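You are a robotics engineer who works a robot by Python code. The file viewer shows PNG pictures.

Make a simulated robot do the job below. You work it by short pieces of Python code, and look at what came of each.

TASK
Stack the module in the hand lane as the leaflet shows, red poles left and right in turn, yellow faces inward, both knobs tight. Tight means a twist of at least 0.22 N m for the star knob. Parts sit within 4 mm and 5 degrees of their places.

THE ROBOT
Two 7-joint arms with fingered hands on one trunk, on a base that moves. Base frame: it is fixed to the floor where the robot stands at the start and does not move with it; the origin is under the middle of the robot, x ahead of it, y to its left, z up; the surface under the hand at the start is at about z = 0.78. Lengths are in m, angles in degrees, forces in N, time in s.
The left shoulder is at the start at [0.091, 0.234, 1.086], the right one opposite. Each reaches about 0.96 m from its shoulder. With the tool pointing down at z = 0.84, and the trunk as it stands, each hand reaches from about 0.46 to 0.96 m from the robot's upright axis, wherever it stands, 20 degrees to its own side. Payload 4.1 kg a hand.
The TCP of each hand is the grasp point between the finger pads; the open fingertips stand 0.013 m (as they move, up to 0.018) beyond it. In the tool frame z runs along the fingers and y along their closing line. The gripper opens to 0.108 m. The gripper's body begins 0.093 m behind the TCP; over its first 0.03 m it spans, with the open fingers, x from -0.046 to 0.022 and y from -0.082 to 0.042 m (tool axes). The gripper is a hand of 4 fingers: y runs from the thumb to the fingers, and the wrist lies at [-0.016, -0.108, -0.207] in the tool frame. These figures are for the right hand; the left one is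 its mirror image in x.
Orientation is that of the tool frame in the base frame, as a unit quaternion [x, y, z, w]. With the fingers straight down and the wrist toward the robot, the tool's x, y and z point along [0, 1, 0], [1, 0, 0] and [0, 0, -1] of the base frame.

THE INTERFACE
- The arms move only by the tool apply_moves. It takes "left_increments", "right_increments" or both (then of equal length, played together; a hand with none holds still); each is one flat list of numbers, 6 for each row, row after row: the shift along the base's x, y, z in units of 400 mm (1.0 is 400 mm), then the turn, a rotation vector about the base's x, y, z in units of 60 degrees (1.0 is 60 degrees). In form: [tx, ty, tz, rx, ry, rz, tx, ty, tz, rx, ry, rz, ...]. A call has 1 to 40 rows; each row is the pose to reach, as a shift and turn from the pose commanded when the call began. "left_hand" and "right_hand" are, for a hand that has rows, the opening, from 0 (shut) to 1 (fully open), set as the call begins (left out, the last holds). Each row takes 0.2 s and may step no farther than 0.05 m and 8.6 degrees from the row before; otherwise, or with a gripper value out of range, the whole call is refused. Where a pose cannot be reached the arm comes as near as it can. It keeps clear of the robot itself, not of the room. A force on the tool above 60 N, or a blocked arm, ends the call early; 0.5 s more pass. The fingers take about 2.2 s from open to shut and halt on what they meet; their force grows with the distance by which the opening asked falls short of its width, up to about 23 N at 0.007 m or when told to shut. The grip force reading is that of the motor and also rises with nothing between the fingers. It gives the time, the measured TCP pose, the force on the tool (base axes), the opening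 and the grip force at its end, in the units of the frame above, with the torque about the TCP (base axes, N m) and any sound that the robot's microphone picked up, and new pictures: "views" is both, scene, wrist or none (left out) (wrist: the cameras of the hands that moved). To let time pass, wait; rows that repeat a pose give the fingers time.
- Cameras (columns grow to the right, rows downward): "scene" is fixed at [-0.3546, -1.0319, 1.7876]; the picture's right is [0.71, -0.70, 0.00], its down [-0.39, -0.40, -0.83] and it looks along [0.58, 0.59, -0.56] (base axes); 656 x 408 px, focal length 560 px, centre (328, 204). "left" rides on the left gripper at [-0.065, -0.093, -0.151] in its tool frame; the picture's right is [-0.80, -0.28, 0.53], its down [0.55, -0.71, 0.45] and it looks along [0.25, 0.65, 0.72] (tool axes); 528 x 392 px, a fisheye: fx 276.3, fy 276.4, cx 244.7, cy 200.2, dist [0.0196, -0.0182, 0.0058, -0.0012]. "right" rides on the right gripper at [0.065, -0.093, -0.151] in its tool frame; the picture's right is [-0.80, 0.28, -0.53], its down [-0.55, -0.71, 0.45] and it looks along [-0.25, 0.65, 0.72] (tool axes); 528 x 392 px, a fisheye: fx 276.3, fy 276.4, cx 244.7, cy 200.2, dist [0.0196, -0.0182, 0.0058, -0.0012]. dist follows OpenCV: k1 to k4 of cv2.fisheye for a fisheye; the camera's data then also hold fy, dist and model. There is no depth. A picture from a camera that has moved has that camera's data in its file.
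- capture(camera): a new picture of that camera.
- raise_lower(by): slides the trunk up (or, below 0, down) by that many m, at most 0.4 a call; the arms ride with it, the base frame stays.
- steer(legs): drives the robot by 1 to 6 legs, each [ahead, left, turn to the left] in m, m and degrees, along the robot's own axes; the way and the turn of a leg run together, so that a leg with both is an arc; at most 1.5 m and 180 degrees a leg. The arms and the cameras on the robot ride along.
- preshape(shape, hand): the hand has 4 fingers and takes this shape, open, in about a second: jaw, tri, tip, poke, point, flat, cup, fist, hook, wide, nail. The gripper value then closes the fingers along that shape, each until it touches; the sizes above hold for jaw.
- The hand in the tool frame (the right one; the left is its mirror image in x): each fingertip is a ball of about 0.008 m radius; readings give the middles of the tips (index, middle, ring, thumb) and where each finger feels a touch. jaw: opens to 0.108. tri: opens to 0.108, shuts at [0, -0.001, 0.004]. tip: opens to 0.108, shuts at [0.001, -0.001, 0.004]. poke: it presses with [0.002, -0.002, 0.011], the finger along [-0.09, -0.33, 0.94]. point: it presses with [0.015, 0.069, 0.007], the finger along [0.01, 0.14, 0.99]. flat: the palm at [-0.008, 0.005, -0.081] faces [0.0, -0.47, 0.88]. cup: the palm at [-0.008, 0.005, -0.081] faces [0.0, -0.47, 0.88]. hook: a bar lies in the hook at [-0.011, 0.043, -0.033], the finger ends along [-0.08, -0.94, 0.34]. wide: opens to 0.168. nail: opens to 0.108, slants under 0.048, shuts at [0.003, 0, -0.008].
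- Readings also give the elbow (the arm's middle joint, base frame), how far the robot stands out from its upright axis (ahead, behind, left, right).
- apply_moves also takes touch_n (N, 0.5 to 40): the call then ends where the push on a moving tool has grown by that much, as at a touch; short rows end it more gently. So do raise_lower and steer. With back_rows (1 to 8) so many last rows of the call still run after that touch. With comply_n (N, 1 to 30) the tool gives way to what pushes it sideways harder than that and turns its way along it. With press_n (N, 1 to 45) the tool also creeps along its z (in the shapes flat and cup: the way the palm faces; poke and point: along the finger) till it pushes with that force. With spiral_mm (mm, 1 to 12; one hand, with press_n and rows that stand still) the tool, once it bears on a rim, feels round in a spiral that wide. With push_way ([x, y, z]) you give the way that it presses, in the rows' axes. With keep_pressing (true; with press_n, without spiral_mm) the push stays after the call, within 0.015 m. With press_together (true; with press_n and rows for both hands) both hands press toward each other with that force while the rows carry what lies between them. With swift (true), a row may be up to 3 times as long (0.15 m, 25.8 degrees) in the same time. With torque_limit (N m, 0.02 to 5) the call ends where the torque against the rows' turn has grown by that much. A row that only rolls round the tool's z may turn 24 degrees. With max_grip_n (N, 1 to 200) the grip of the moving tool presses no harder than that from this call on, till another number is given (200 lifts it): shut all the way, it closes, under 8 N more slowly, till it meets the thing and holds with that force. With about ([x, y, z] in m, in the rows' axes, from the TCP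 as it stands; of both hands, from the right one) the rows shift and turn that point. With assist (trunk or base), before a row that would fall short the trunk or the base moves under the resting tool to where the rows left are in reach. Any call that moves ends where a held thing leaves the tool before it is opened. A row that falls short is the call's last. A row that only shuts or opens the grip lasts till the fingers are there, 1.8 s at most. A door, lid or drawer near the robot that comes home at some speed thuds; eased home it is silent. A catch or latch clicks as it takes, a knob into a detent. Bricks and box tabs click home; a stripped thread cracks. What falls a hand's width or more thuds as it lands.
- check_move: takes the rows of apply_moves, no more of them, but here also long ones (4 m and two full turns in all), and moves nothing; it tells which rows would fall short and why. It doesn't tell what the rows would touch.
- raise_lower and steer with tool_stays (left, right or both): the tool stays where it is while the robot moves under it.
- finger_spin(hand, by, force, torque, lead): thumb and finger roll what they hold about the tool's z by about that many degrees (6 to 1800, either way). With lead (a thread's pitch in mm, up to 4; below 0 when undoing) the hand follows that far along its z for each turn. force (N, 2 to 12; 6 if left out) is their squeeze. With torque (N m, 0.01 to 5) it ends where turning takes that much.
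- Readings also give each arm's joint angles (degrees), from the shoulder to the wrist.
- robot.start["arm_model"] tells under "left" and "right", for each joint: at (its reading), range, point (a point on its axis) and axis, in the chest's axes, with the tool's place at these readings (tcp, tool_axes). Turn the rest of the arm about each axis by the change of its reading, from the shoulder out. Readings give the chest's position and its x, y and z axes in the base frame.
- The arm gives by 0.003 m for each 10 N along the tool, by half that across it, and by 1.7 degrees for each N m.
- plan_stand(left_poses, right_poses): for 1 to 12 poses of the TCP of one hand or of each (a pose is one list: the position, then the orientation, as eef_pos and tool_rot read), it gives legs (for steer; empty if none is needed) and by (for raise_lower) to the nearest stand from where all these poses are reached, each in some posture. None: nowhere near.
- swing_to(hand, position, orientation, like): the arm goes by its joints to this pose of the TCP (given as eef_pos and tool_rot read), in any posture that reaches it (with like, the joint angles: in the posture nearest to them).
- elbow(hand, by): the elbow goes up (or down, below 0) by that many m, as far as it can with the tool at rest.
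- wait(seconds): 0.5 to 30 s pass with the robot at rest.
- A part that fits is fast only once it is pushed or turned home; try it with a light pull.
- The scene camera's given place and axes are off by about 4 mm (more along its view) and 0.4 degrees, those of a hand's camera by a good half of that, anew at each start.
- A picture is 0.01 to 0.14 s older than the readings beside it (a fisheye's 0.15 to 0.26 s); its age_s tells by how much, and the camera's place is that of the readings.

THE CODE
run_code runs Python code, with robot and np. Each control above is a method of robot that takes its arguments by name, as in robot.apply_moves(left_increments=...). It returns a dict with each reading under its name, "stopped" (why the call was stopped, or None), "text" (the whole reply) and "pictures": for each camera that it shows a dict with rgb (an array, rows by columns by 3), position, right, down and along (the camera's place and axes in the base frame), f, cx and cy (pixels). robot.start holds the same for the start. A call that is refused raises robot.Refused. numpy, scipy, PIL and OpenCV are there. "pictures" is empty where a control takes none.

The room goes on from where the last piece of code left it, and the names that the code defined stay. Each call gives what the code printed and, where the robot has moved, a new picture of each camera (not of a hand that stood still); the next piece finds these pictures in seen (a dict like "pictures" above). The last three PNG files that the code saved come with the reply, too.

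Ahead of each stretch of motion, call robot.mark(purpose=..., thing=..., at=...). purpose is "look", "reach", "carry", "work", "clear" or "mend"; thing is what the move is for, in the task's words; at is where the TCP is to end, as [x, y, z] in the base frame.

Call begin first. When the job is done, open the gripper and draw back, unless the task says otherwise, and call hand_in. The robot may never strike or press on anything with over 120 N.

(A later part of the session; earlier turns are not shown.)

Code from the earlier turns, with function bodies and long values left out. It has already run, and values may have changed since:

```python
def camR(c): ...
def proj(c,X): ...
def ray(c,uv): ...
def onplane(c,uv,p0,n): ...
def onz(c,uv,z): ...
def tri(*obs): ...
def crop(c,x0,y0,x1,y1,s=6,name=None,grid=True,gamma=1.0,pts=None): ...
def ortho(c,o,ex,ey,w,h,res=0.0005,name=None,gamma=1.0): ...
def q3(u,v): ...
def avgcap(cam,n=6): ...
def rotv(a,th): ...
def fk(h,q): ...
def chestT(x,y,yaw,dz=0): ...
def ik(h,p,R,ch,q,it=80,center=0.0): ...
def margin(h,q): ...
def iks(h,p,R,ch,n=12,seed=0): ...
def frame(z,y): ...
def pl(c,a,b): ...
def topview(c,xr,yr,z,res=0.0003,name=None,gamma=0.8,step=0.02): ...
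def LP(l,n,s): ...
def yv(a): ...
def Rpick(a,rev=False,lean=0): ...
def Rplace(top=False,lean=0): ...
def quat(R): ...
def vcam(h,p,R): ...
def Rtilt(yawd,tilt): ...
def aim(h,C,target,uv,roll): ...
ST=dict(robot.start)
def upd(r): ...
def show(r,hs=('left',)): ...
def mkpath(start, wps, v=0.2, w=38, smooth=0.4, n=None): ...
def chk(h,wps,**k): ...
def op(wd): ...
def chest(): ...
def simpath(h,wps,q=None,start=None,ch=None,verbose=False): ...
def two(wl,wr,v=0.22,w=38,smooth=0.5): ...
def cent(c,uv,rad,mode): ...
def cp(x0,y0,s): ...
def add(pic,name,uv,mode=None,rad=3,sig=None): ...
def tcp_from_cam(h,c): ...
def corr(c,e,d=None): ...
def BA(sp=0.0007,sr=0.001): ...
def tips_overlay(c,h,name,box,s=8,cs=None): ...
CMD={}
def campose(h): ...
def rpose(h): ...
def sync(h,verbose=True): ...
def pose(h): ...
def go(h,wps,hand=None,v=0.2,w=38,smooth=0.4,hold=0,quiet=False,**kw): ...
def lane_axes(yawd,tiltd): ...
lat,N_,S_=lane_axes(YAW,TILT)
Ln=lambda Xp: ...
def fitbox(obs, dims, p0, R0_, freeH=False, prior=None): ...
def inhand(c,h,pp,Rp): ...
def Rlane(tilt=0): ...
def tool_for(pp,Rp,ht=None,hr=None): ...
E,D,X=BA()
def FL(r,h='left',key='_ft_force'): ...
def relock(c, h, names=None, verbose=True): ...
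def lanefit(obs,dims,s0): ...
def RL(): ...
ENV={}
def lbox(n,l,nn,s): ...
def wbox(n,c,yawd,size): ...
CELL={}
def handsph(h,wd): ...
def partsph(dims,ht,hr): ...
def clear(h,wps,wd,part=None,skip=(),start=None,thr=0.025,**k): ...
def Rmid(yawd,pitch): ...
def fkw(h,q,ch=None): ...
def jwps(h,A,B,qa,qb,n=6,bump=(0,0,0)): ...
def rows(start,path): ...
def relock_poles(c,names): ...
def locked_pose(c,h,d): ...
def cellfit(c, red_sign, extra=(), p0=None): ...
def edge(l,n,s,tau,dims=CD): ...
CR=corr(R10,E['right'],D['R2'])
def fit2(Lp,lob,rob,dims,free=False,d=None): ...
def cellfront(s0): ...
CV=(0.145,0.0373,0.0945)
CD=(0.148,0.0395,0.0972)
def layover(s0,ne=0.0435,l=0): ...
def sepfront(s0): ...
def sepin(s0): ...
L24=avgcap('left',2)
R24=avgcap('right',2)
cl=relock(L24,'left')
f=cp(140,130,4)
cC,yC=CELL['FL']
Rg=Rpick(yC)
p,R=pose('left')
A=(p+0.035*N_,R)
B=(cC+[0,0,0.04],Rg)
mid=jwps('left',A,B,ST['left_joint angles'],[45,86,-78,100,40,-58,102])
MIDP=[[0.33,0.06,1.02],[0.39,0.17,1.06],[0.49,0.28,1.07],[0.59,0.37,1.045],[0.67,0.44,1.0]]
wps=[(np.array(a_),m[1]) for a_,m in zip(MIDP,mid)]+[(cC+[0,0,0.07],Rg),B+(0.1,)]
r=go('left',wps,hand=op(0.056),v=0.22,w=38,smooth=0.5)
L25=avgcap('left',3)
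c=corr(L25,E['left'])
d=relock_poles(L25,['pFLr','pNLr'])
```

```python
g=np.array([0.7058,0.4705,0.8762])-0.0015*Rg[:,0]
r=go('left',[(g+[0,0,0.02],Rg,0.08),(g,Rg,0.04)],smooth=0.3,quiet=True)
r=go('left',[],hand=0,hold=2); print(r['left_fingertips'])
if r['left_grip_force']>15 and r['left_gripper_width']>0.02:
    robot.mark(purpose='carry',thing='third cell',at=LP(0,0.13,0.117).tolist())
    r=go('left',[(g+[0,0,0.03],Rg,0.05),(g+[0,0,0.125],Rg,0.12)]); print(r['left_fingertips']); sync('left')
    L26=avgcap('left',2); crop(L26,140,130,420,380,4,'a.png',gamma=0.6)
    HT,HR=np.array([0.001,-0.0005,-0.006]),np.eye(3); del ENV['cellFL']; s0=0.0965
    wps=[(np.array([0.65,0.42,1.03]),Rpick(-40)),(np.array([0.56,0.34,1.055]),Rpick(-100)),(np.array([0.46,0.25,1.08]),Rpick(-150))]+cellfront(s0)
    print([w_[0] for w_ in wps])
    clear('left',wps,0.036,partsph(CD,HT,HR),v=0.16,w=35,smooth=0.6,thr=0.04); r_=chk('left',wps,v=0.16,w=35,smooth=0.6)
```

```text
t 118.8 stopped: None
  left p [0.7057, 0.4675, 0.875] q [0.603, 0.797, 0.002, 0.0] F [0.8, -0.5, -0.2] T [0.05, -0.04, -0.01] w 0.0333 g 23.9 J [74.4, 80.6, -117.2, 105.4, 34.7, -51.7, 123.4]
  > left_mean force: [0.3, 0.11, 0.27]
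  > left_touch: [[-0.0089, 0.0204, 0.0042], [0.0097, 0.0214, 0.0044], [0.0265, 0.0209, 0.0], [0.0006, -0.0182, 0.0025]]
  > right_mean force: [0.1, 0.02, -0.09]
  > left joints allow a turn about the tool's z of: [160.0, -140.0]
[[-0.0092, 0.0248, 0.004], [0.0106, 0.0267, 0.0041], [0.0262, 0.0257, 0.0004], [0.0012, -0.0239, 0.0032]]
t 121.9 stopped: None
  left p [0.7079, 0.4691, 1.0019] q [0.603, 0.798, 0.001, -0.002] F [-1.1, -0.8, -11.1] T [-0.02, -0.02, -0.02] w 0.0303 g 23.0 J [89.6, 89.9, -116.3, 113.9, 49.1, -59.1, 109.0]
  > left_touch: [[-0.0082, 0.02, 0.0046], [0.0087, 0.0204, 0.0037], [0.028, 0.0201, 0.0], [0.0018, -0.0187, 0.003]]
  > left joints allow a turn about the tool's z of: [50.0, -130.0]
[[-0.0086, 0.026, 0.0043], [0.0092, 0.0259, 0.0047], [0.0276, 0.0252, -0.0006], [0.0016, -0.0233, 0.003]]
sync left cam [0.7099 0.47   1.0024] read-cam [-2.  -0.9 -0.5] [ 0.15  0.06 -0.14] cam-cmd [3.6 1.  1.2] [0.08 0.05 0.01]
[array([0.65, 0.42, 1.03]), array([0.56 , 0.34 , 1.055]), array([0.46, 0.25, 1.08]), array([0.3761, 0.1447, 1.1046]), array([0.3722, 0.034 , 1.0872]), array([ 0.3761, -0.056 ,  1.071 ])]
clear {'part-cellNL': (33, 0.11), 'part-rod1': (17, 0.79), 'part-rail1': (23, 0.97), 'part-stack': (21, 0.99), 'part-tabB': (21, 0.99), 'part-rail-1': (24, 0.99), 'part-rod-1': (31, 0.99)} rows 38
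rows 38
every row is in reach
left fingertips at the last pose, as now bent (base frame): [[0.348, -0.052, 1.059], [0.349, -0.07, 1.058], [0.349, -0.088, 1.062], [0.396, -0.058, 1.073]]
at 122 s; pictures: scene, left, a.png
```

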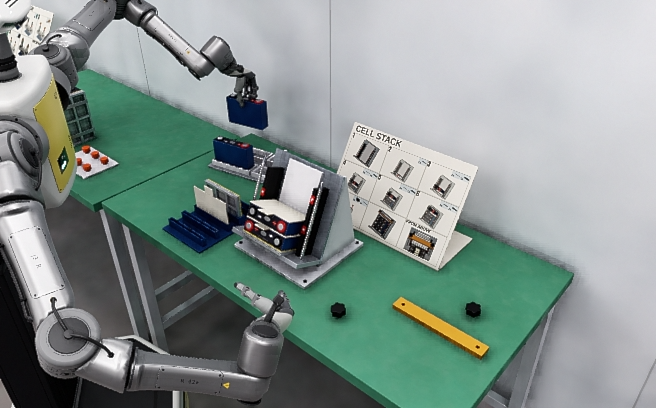

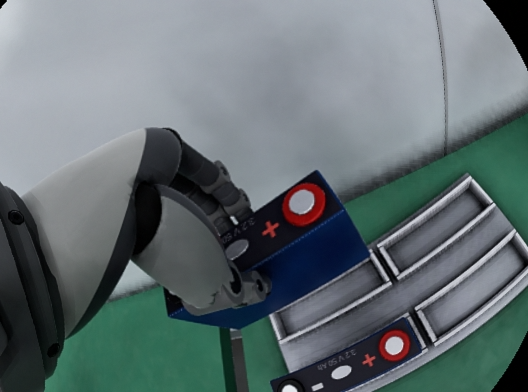

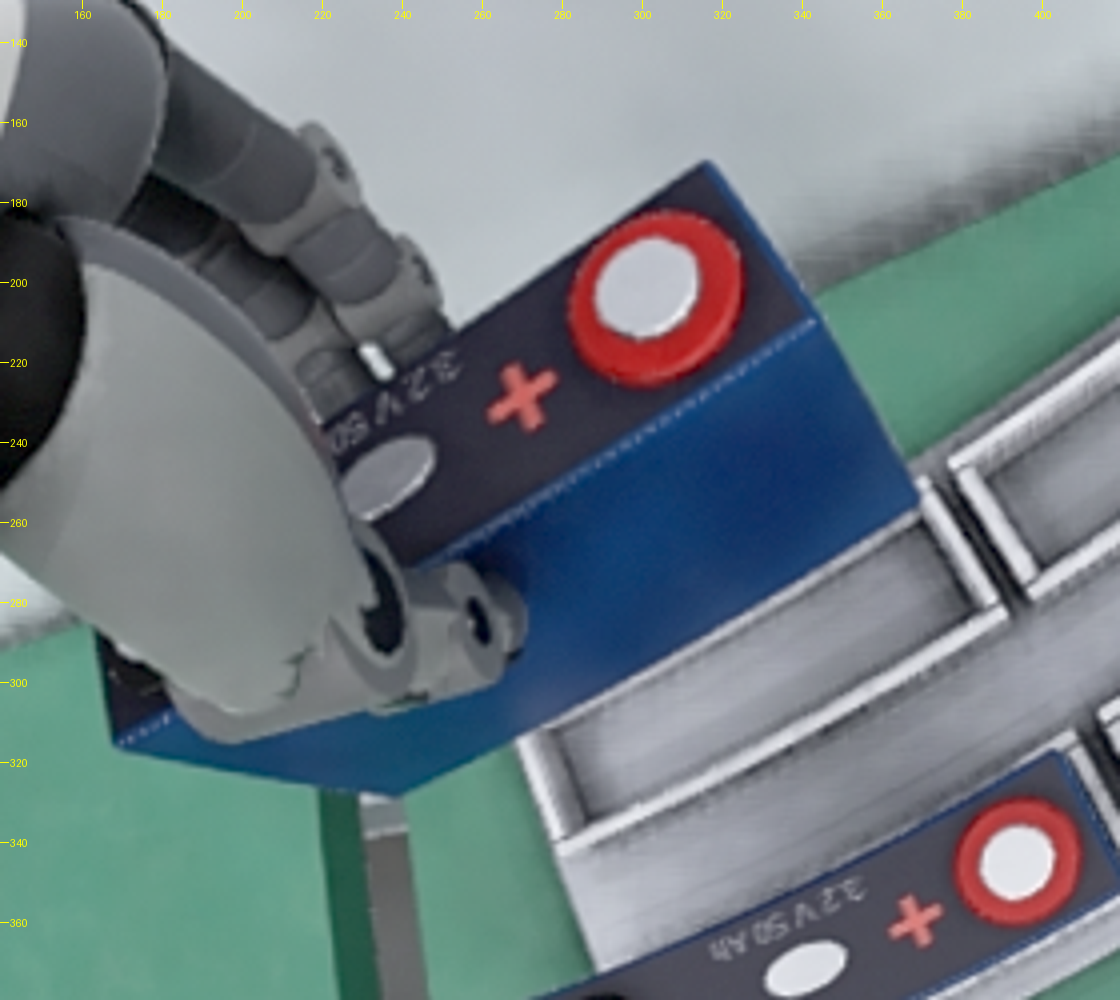

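```python
HT=np.array([0.003,0.001,-0.0065])
wps=wps[:3]+cellfront(s0)
r=go('left',wps,v=0.16,w=35,smooth=0.6); print(r['left_fingertips']); sync('left')
L27=avgcap('left',3); R27=avgcap('right',3)
crop(L27,140,130,500,392,4,'a.png',gamma=0.6); crop(R27,0,100,200,300,6,'b.png',gamma=0.6)
```

```text
t 130.7 stopped: None
  left p [0.374, -0.0563, 1.0687] q [0.727, -0.674, 0.092, -0.1] F [0.5, -0.7, -11.7] T [-0.03, 0.11, 0.01] w 0.03 g 23.3 J [105.7, 23.7, -90.2, 78.7, 131.2, -72.1, -76.9]
  > left_touch: [[-0.0091, 0.0203, 0.0054], [0.0089, 0.0203, 0.0036], [0.0272, 0.02, -0.0008], [0.002, -0.0193, 0.0028]]
  > left joints allow a turn about the tool's z of: [120.0, -60.0]
[[-0.0095, 0.0243, 0.0042], [0.0087, 0.0259, 0.0039], [0.0276, 0.0252, -0.0006], [0.0016, -0.0233, 0.003]]
sync left cam [ 0.3765 -0.0564  1.0692] read-cam [-2.5  0.1 -0.5] [ 0.01 -0.08 -0.09] cam-cmd [-1.  -2.5 -1.7] [ 0.01  0.48 -0.07]
at 131 s; pictures: scene, left, a.png, b.png
```

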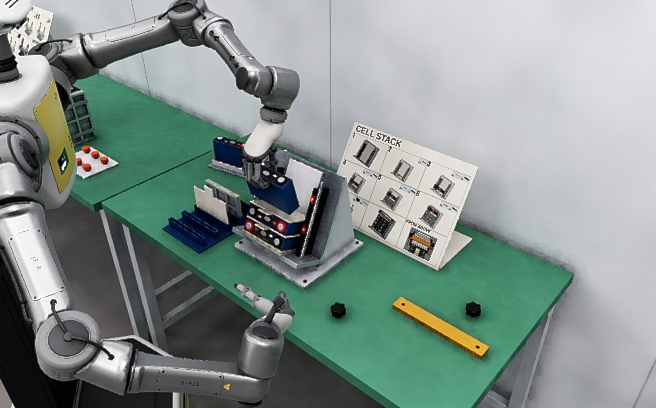

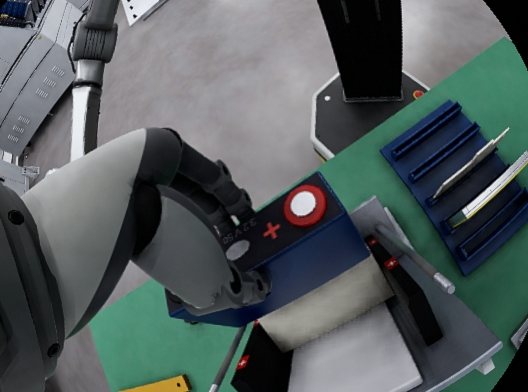

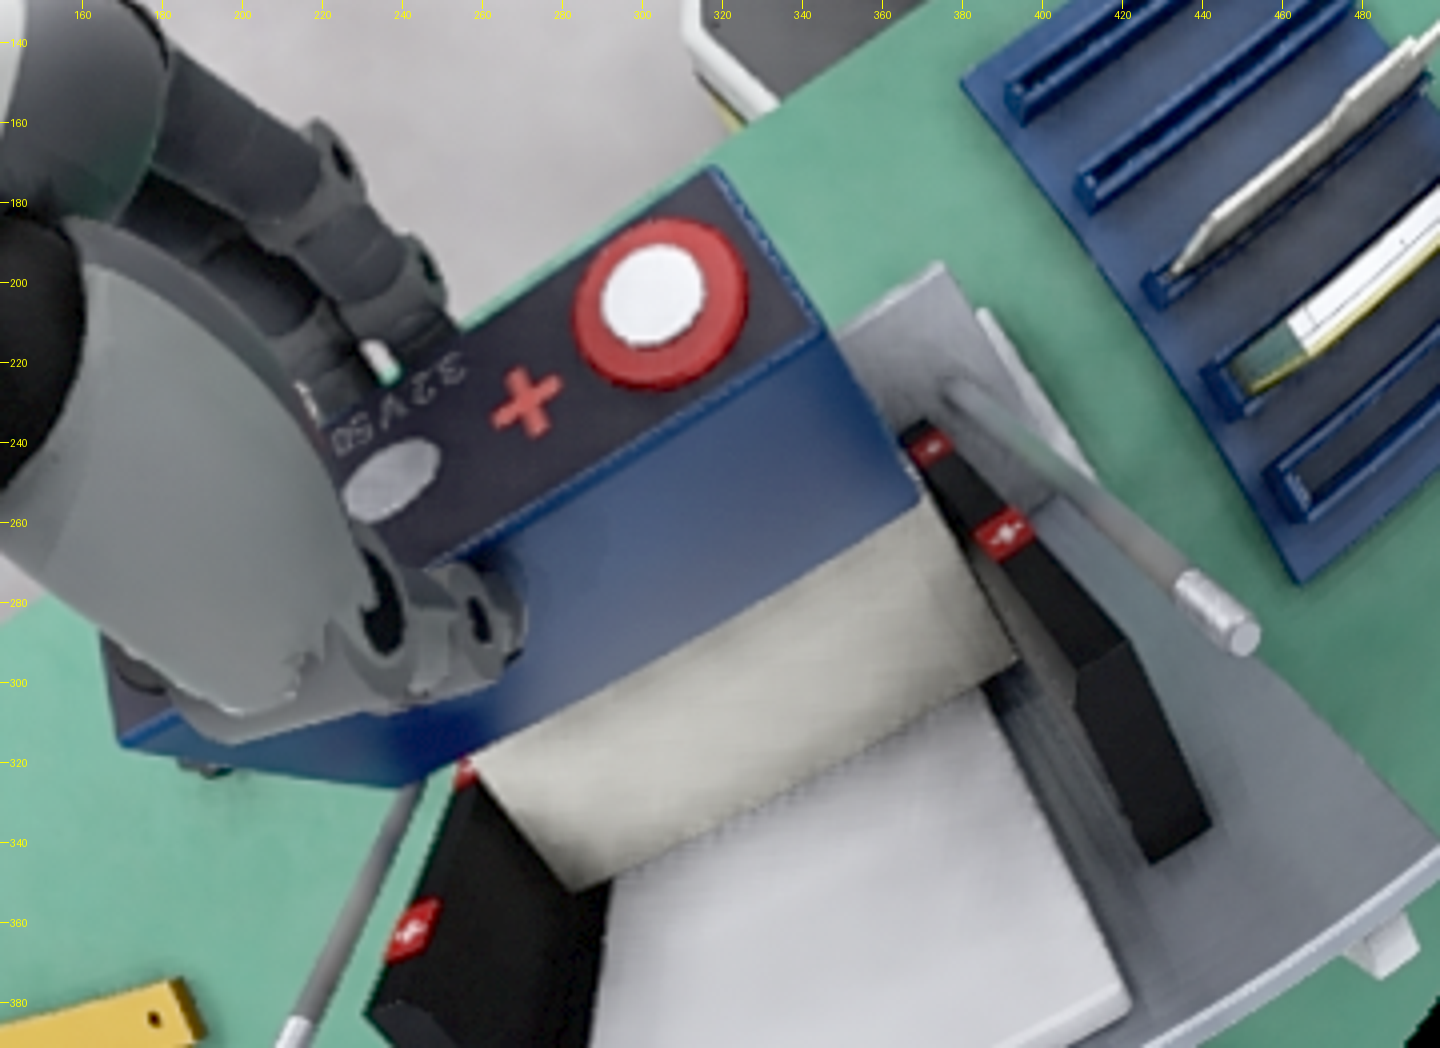

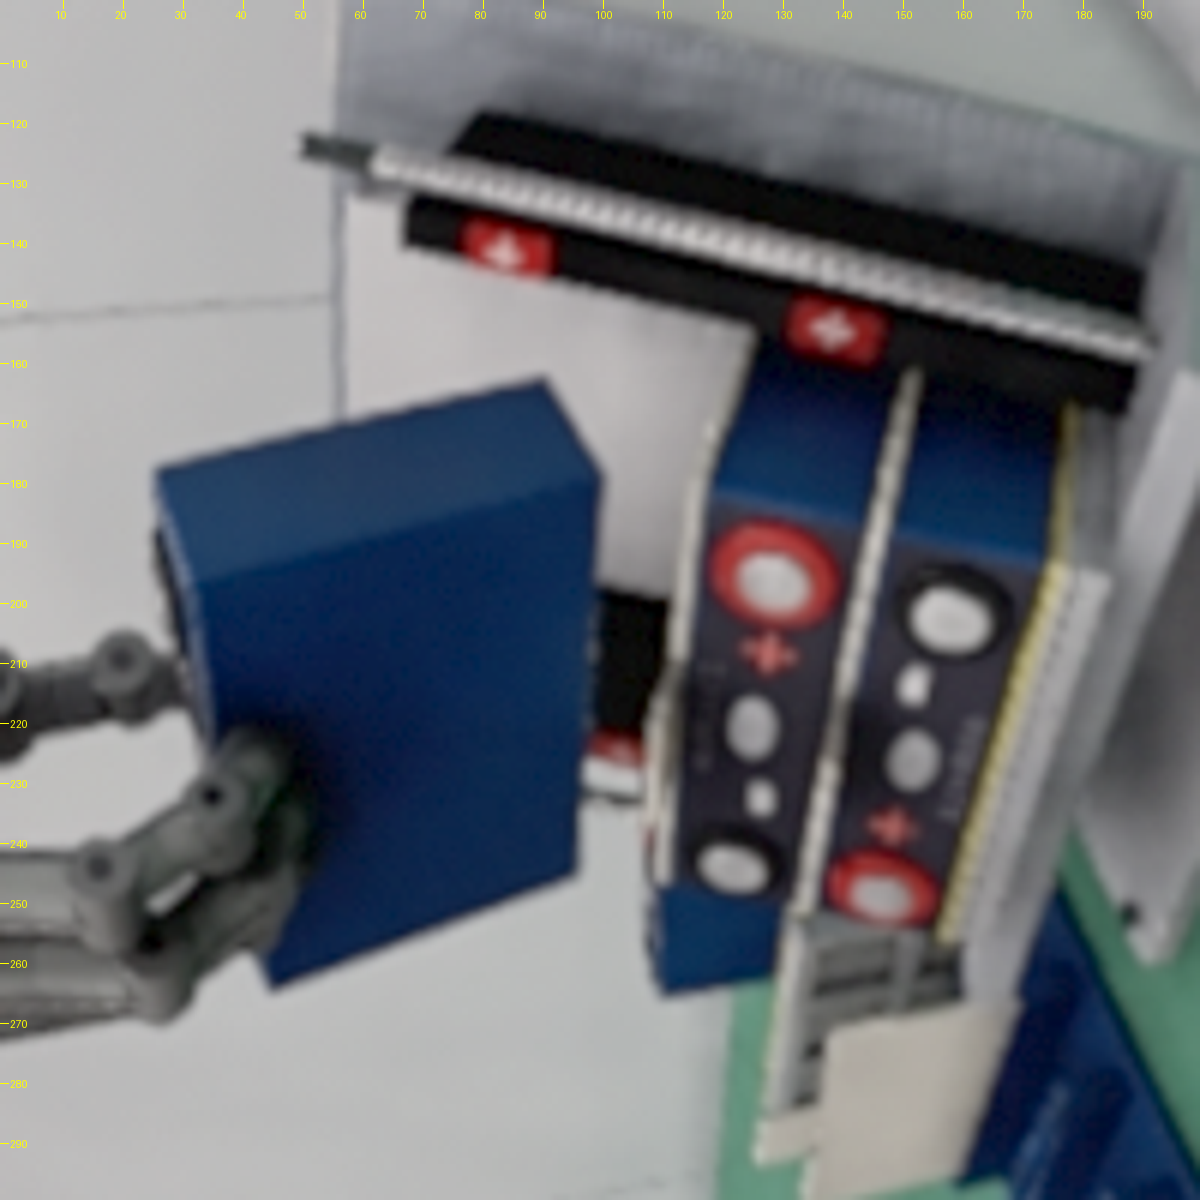

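```python
f=cp(140,130,4); f2=cp(0,100,6)
lob=[((-1,1,0),f(714,162)),((-1,-1,0),f(826,327)),((-1,-1,1),f(922,497)),((1,-1,0),f(118,747)),((1,-1,1),f(398,789)),((-0.745,0,-0.045),f(653,295)),((0,0,-0.005),f(392,480))]
rob=[((1,-1,0),f2(153,470)),((1,1,0),f2(203,583)),((1,-1,1),f2(544,376)),((1,1,1),f2(603,477)),((-1,1,0),f2(274,996)),((-1,1,1),f2(578,876))]
ht,hr,pr=fit2(L27,lob,rob,CV,False)
HT,HR=ht-[0,0,0.0014],hr; CMD['left']=pr
for ne in (0.045,0.047):
    w_=layover(s0,ne)[-1]; print(ne,[(Ln(w_[0]+w_[1]@np.array(t))*1000).round(1) for t in ST['left_fingertips']])
wps=layover(s0,0.046)
clear('left',wps,0.032,partsph(CD,HT,HR),v=0.06,w=22,smooth=0.4,thr=0.02); r_=chk('left',wps,v=0.06,w=22,smooth=0.4)
```

```text
relock [('labR2', [0.2, -0.0])] [-0.  -0.1  0.1 -0.1  0.  -0. ]
in hand mm [ 2.7  1.6 -4.9] deg [-0.6 -0.9  0.5] dims [145.   37.3  94.5] res [-0.8 -0.4 -0.6  0.2  0.1  0.5  0.9 -1.1  0.3 -0.5  0.9 -0.5  0.5 -0.3  0.2 -1.3 -1.9 -0.2  0.1 -0.6  0.4 -0.5 -0.7 -0.9  0.  -0.3]
 lane: top [ -2.3 146.7 200.9] edge [ -0.5 101.8 115.7] x-axis [-1.    -0.003 -0.019] tau 51.1 tool-cmd [-0.1 -0.2  0.1]
0.045 [array([ 11.9, 130.1,  95.3]), array([ -6.3, 130.7,  93.8]), array([-25.2, 135.5,  94.7]), array([  1.2, 131.2, 143. ])]
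0.047 [array([ 11.9, 132.1,  95.3]), array([ -6.3, 132.7,  93.8]), array([-25.2, 137.5,  94.7]), array([  1.2, 133.2, 143. ])]
clear {'hand-tabB': (1, 0.98), 'part-stack': (0, 0.98), 'part-tabB': (1, 0.98), 'part-rail1': (4, 0.86), 'part-rail-1': (4, 0.26)} rows 14
rows 14
every row is in reach
left fingertips at the last pose, as now bent (base frame): [[0.341, -0.047, 0.97], [0.342, -0.065, 0.97], [0.339, -0.085, 0.971], [0.36, -0.057, 1.015]]
at 131 s; pictures: scene
```

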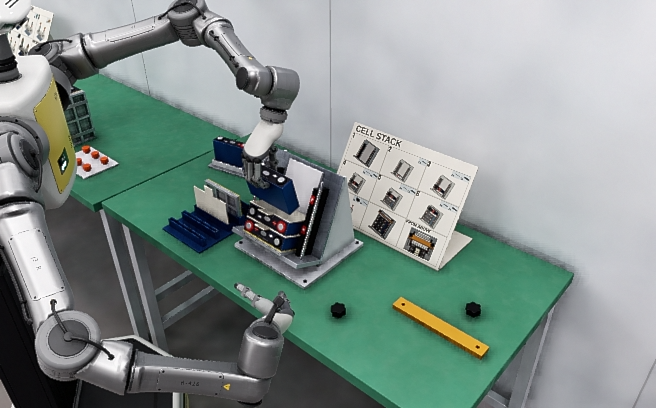

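```python
r=go('left',wps,v=0.06,w=22,smooth=0.4); print(r['left_fingertips'],FL(r))
L28=avgcap('left',2); R28=avgcap('right',2)
crop(L28,140,130,500,392,4,'a.png',gamma=0.6); crop(R28,40,120,200,300,6,'b.png',gamma=0.6)
```

```text
t 134.0 stopped: None
  left p [0.3472, -0.0551, 0.9949] q [0.615, -0.57, 0.377, -0.393] F [1.8, -1.5, -6.2] T [0.01, -0.07, -0.02] w 0.031 g 22.9 J [121.0, 2.1, -116.9, 97.7, 93.5, -60.7, -30.0]
  > left_touch: [[-0.0108, 0.0197, 0.0038], [0.0087, 0.021, 0.0041], [0.0274, 0.0204, 0.0014], [0.001, -0.0187, 0.0033]]
  > left joints allow a turn about the tool's z of: [30.0, -140.0]
[[-0.0095, 0.0256, 0.0036], [0.0092, 0.026, 0.0037], [0.0276, 0.0252, -0.0006], [0.0007, -0.0237, 0.003]] [-1.6 -4.1 -5. ]
at 134 s; pictures: scene, left, a.png, b.png
```

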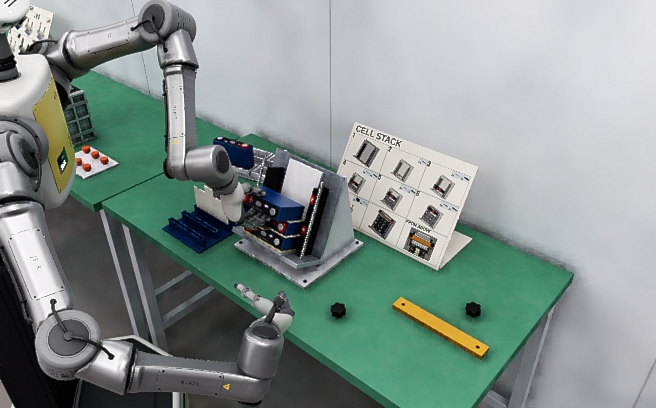

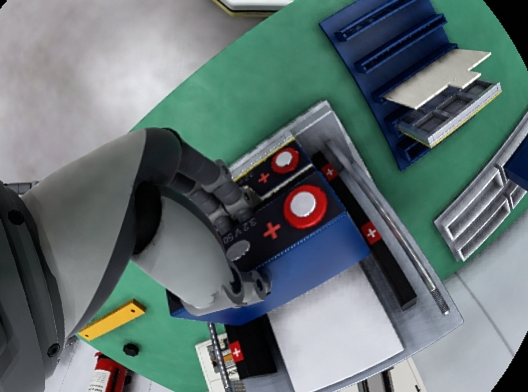

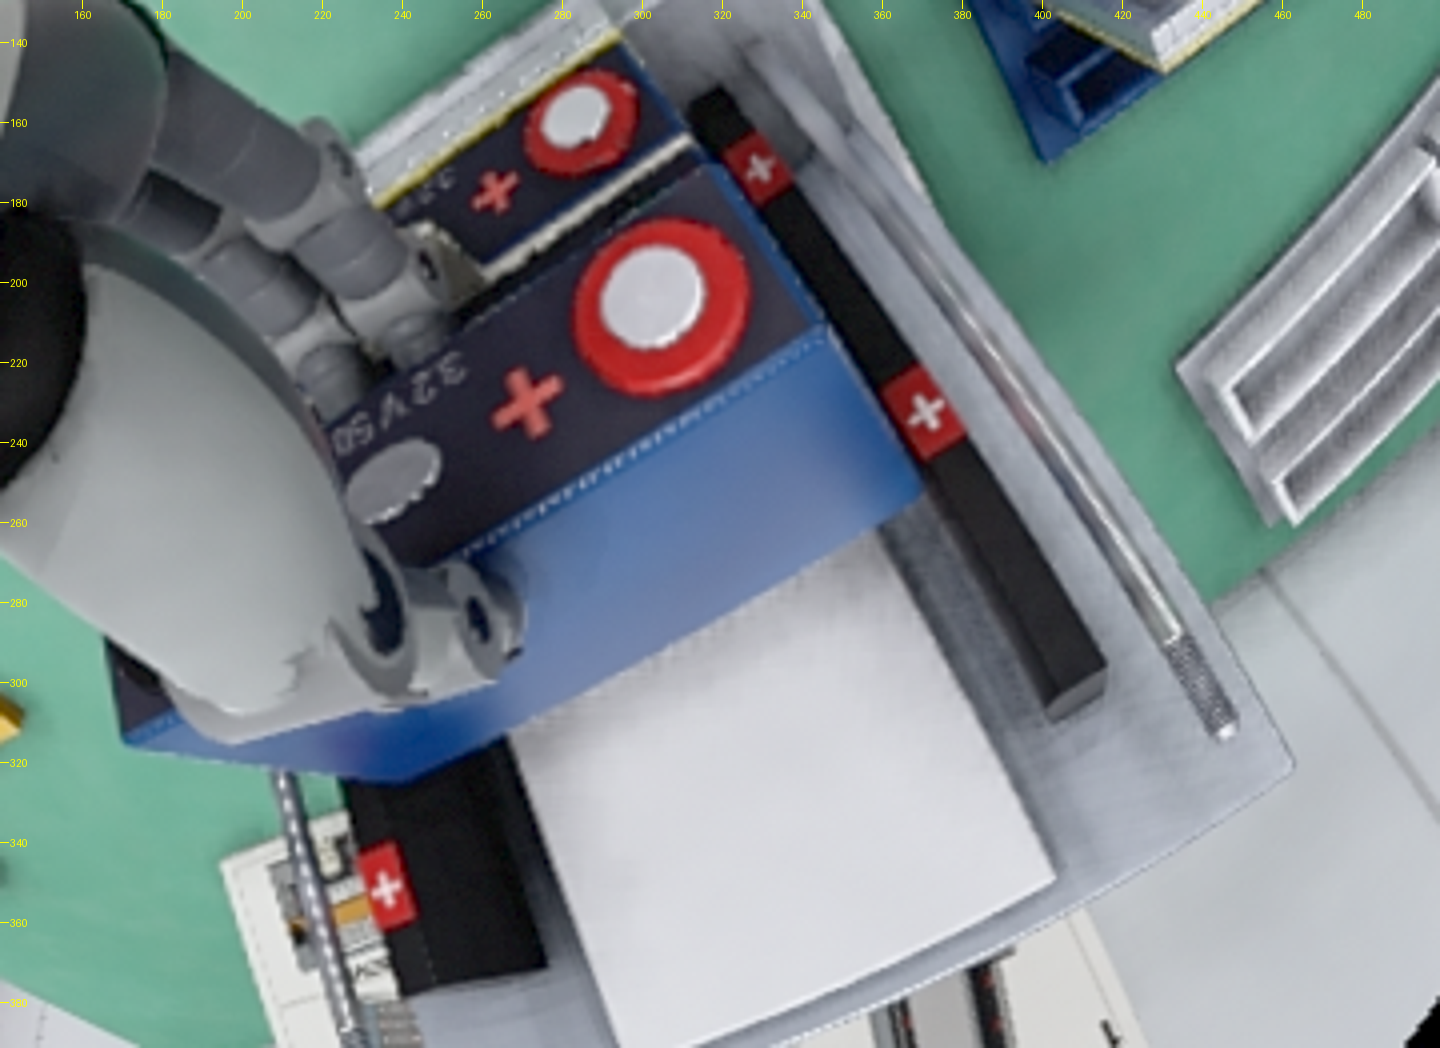

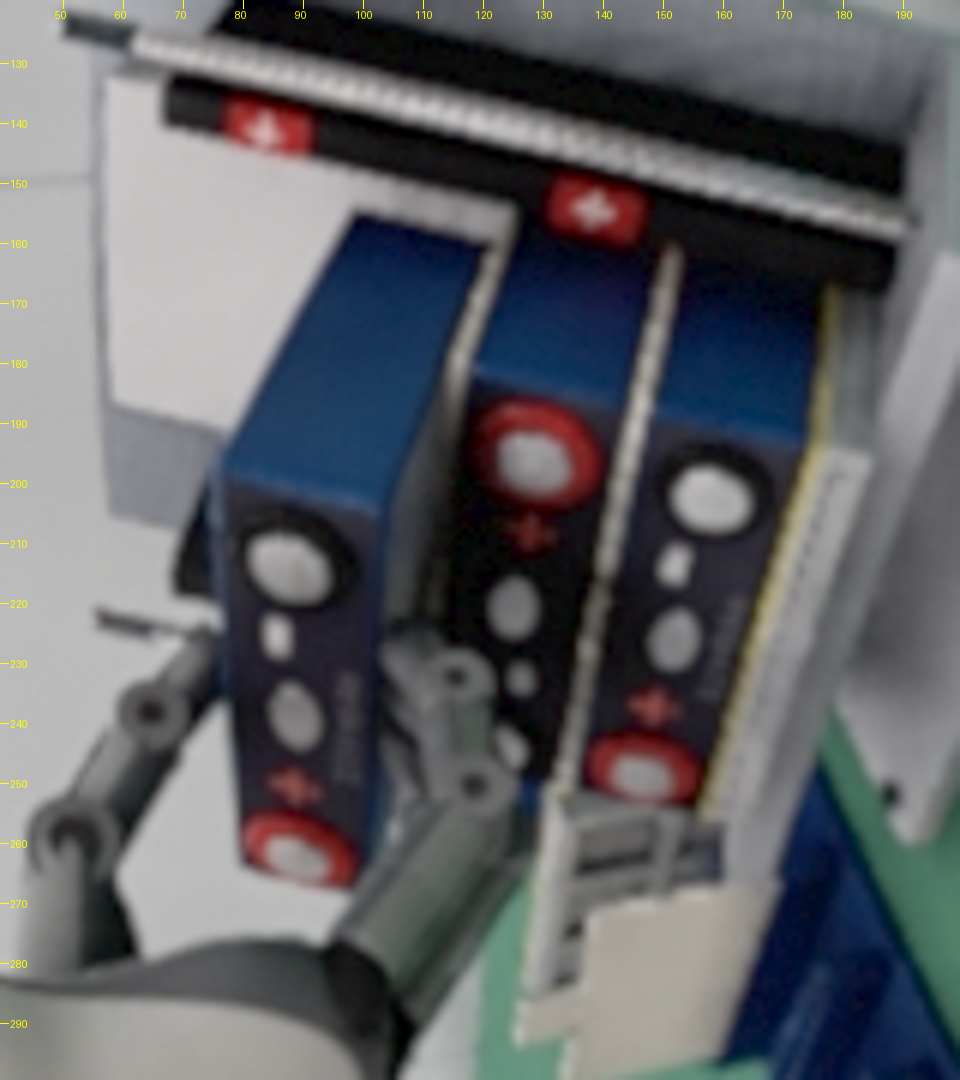

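```python
f=cp(140,130,4); f2=cp(40,120,6)
lob=[((-1,1,0),f(715,162)),((-1,-1,0),f(828,329)),((-1,-1,1),f(924,492)),((1,-1,0),f(121,744)),((1,-1,1),f(400,783)),((-0.745,0,-0.045),f(653,297)),((0,0,-0.005),f(393,481))]
rob=[((1,-1,0),f2(222,466)),((1,1,0),f2(384,510)),((1,-1,1),f2(353,209)),((1,1,1),f2(487,246)),((-1,-1,0),f2(243,865)),((0.745,0,-0.045),f2(290,569)),((-0.745,0,-0.045),f2(296,859)),((0,0,-0.005),f2(296,716))]
ht2,hr2,pr2=fit2(L28,lob,rob,CV,False)
def corners(pr2,ht2,hr2):
  for s in ((-1,1,1),(1,1,1),(-1,-1,1),(1,-1,1),(-1,1,0),(1,1,0)):
    print(s,(Ln(pr2[0]+pr2[1]@(ht2-[0,0,0.0014]+hr2@(np.array(s)*[0.074,0.01975,0.0972])))*1000).round(1))
corners(pr2,ht2,hr2)
r=upd(robot.wait(seconds=0.5)); print(FL(r),r['text'][:600])
```

```text
relock [('labL2', [0.5, 1.7]), ('labR2', [-0.2, 1.3])] [-0.6  0.4 -1.1 -0.3  0.7  0.7]
in hand mm [ 2.6  1.4 -5.3] deg [-1.4 -1.3  1. ] dims [145.   37.3  94.5] res [-0.6 -0.8 -0.6  0.3 -0.2  0.7  0.3 -0.9 -0.  -0.8  1.1 -0.8  0.1 -0.6 -1.7 -0.2 -0.2 -0.3 -0.8 -0.5  0.7 -0.6 -1.5  0.  -0.2 -0.7 -0.3 -0.5 -0.4 -0.5]
 lane: top [  1.3 143.4 118.3] edge [ 2.  49.4 97.2] x-axis [-1.    -0.007 -0.006] tau 1.5 tool-cmd [-2.5  0.9  1.1]
(-1, 1, 1) [76.1 48.7 96.4]
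(1, 1, 1) [-71.9  47.6  95.6]
(-1, -1, 1) [ 75.9  47.6 135.9]
(1, -1, 1) [-72.1  46.6 135.1]
(-1, 1, 0) [ 75.4 145.8  99. ]
(1, 1, 0) [-72.6 144.8  98.2]
[-0.4 -4.5 -5.5] time_s: 134.5
left_eef_pos: [0.3471, -0.0551, 0.9948]
left_tool_rot: [0.616, -0.569, 0.377, -0.394]
left_ft_force: [1.9, -0.3, -6.9]
left_mean force: [1.55, -0.8, -6.67]
left_ft_torque: [0.03, -0.04, -0.01]
left_gripper_width: 0.031
left_grip_force: 22.9
left_shape: jaw
left_fingertips: [[-0.0095, 0.0256, 0.0036], [0.0092, 0.026, 0.0037], [0.0276, 0.0252, -0.0006], [0.0007, -0.0237, 0.003]]
left_touch: [[-0.0098, 0.0202, 0.0039], [0.009, 0.0204, 0.0041], [0.0276, 0.0217, 0.0013], [0.0013, -0.0196, 0.0028]]
left_joint angles: [121.0, 2.1, -116.9, 97.7, 93.5, -60.7, -30.0]
left_elbow: [0.2823, 0
at 135 s; pictures: scene
```

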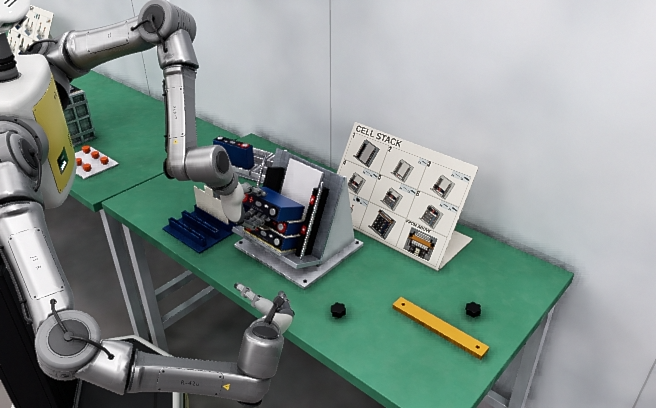

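```python
p,R=pose('left')
r=go('left',[(p-0.002*lat-0.0035*N_,R)],v=0.02,smooth=0.2); print(FL(r))
robot.mark(purpose='clear',thing='third cell',at=pose('left')[0].tolist())
r=go('left',[],hand=op(0.052),hold=3); print(r['left_fingertips'])
L29=avgcap('left',2); R29=avgcap('right',2)
crop(L29,140,130,500,392,4,'a.png',gamma=0.6); crop(R29,40,120,200,300,6,'b.png',gamma=0.6)
```

```text
t 135.5 stopped: None
  left p [0.3507, -0.0562, 0.9921] q [0.614, -0.57, 0.376, -0.395] F [-1.3, 0.8, -5.1] T [0.04, -0.02, 0.0] w 0.0318 g 22.6 J [120.5, 1.9, -117.1, 97.0, 93.5, -60.8, -30.6]
  > left_touch: [[-0.0096, 0.0198, 0.0047], [0.0101, 0.021, 0.006], [0.0278, 0.0206, -0.0003], [0.0009, -0.019, 0.0022]]
  > left joints allow a turn about the tool's z of: [30.0, -140.0]
[ 0.9 -0.9 -5.2]
t 137.3 stopped: None
  left p [0.3511, -0.0565, 0.992] q [0.615, -0.57, 0.376, -0.394] F [0.1, -0.2, 0.5] T [0.01, 0.0, 0.01] w 0.0521 g 0.0 J [120.4, 2.0, -117.1, 96.9, 93.4, -60.8, -30.7]
  > left_mean force: [-0.17, 0.21, -1.23]
  > right_mean force: [0.01, -0.13, 0.0]
  > left joints allow a turn about the tool's z of: [30.0, -140.0]
[[-0.0095, 0.0335, 0.0044], [0.0101, 0.0332, 0.0035], [0.0276, 0.0342, -0.0001], [0.0032, -0.0353, 0.0025]]
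at 137 s; pictures: scene, left, a.png, b.png
```

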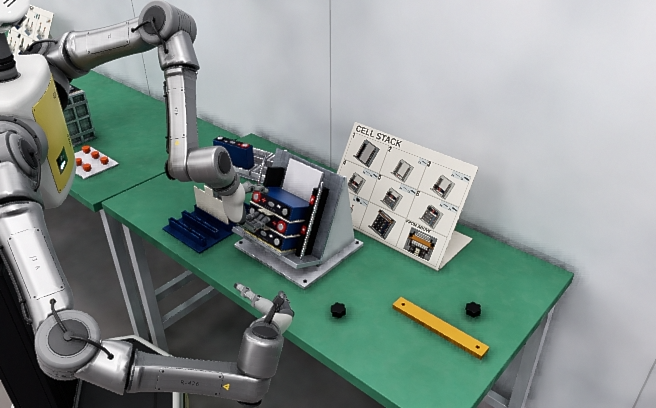

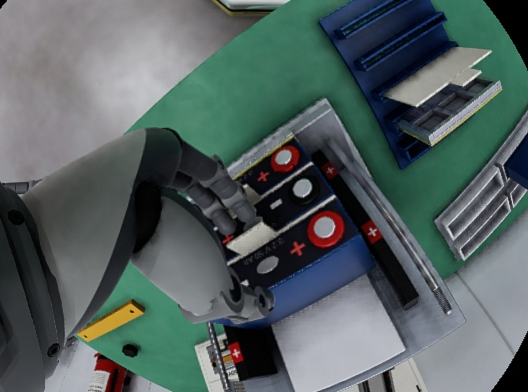

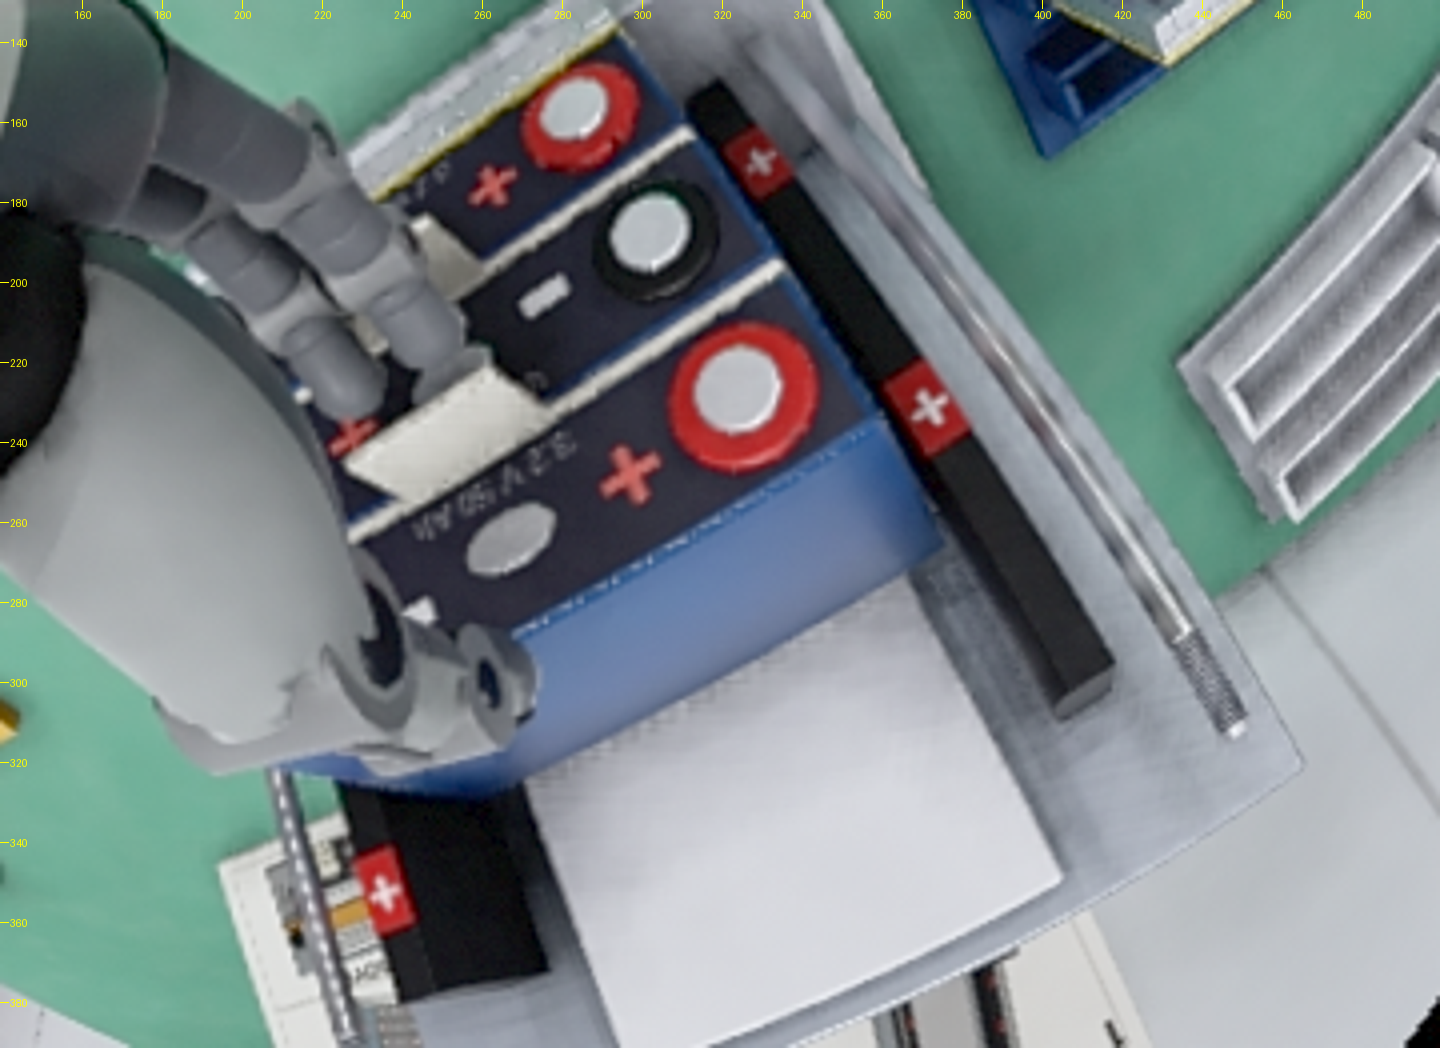

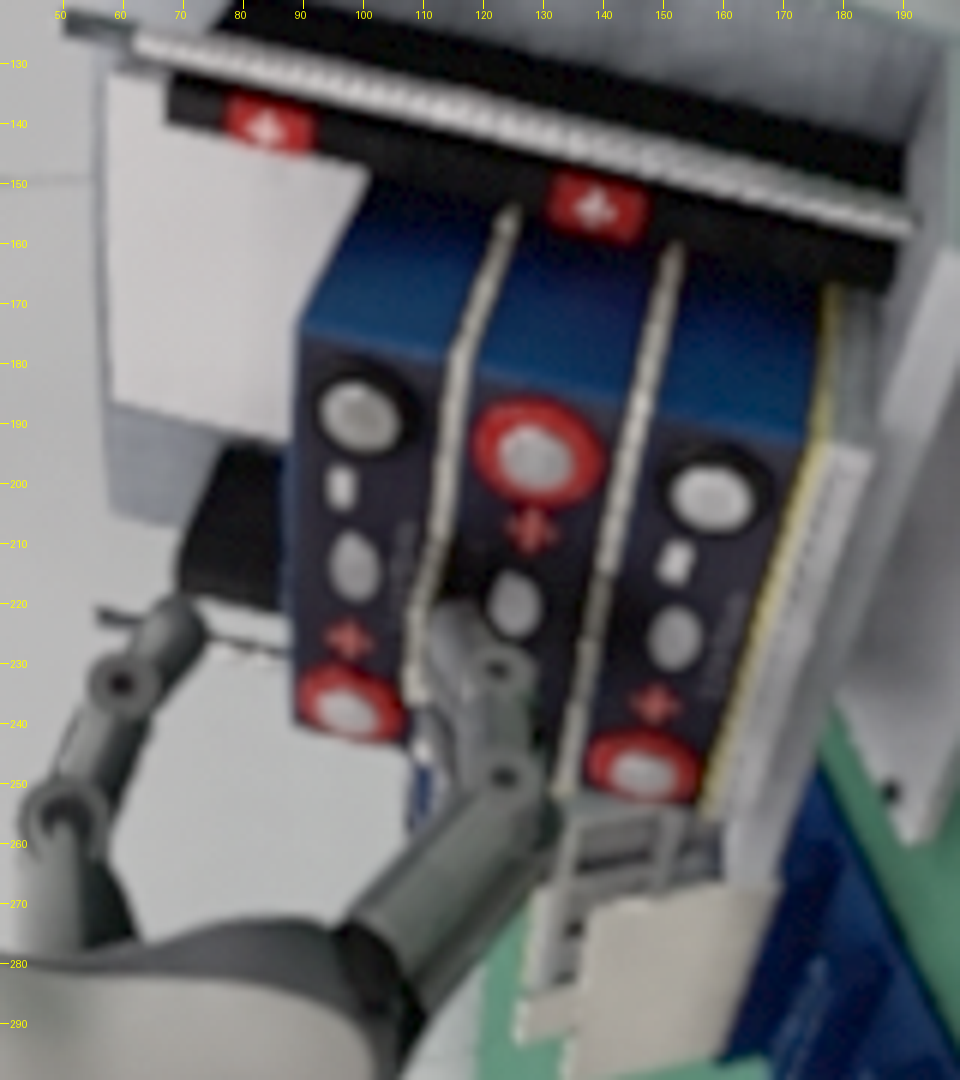

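```python
cl=relock(L29,'left'); f=cp(140,130,4); f2=cp(40,120,6)
for nm,a_,b_ in (('vent',f(511,539),f2(354,565)),('pole',f(738,388),f2(347,712))):
    Xp,e=tri((cl,a_),(CR,b_)); print(nm,(Ln(Xp)*1000).round(1),e)
lbox('stack',(-0.074,0.074),(0,0.098),(0,0.1355))
t1=np.array([0.3676,0.2238,0.908]); Rg=Rpick(4.5,True)
p,R=pose('left')
wps=[(p+0.03*N_+0.003*S_,R,0.1),(np.array([0.315,0.08,1.02]),Rmid(-175.5,36)),(t1+[0,0,0.06],Rg),(t1+[0,0,0.019],Rg,0.08)]
clear('left',wps,0.04,v=0.2,w=38,smooth=0.5,thr=0.04); r_=chk('left',wps,v=0.2,w=38,smooth=0.5)
if 'every row is in reach' in r_['text']:
    robot.mark(purpose='reach',thing='third separator',at=(t1-[0,0,0.007]).tolist())
    r=go('left',wps,hand=op(0.02),v=0.2,w=38,smooth=0.5); sync('left')
    L30=avgcap('left',3); c=corr(L30,E['left'])
    topview(c,(0.32,0.47),(0.14,0.32),0.908,res=0.00015,name='a.png',step=0.01)
    topview(c,(0.32,0.47),(0.14,0.32),0.8848,res=0.00015,name='b.png',step=0.01)
```

```text
relock [('labL2', [-0.5, 0.7]), ('labR2', [-0.5, 0.2])] [-0.2  0.5 -0.1 -0.   0.1  0.5]
vent [ -0.5  96.7 115. ] [[-0.0, -0.2], [-0.1, -0.1]]
pole [ 53.8 100.6 115. ] [[-0.0, -0.3], [-0.1, -0.1]]
clear {'hand-stack': (22, 0.0), 'hand-tabA': (22, 0.0), 'hand-tabB': (-1, 0.0), 'hand-tab1': (21, 0.98), 'hand-ep2': (34, 0.98), 'hand-sep1': (38, 0.98)} rows 16
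rows 16
every row is in reach
left fingertips at the last pose, as now bent (base frame): [[0.331, 0.231, 0.923], [0.332, 0.212, 0.923], [0.333, 0.194, 0.927], [0.4, 0.224, 0.924]]
t 141.5 stopped: None
  left p [0.3635, 0.2249, 0.9263] q [0.733, -0.68, 0.003, -0.002] F [0.0, -0.2, 0.7] T [0.01, 0.02, 0.02] w 0.0185 g 0.0 J [89.8, 57.6, -102.6, 119.5, 129.1, -53.3, -88.8]
  > left joints allow a turn about the tool's z of: [170.0, -50.0]
sync left cam [0.3655 0.227  0.927 ] read-cam [-2.  -2.1 -0.7] [-0.11  0.01 -0.06] cam-cmd [-2.1  3.2  0. ] [ 0.04 -0.41 -0.14]
at 142 s; pictures: scene, left, a.png, b.png
```

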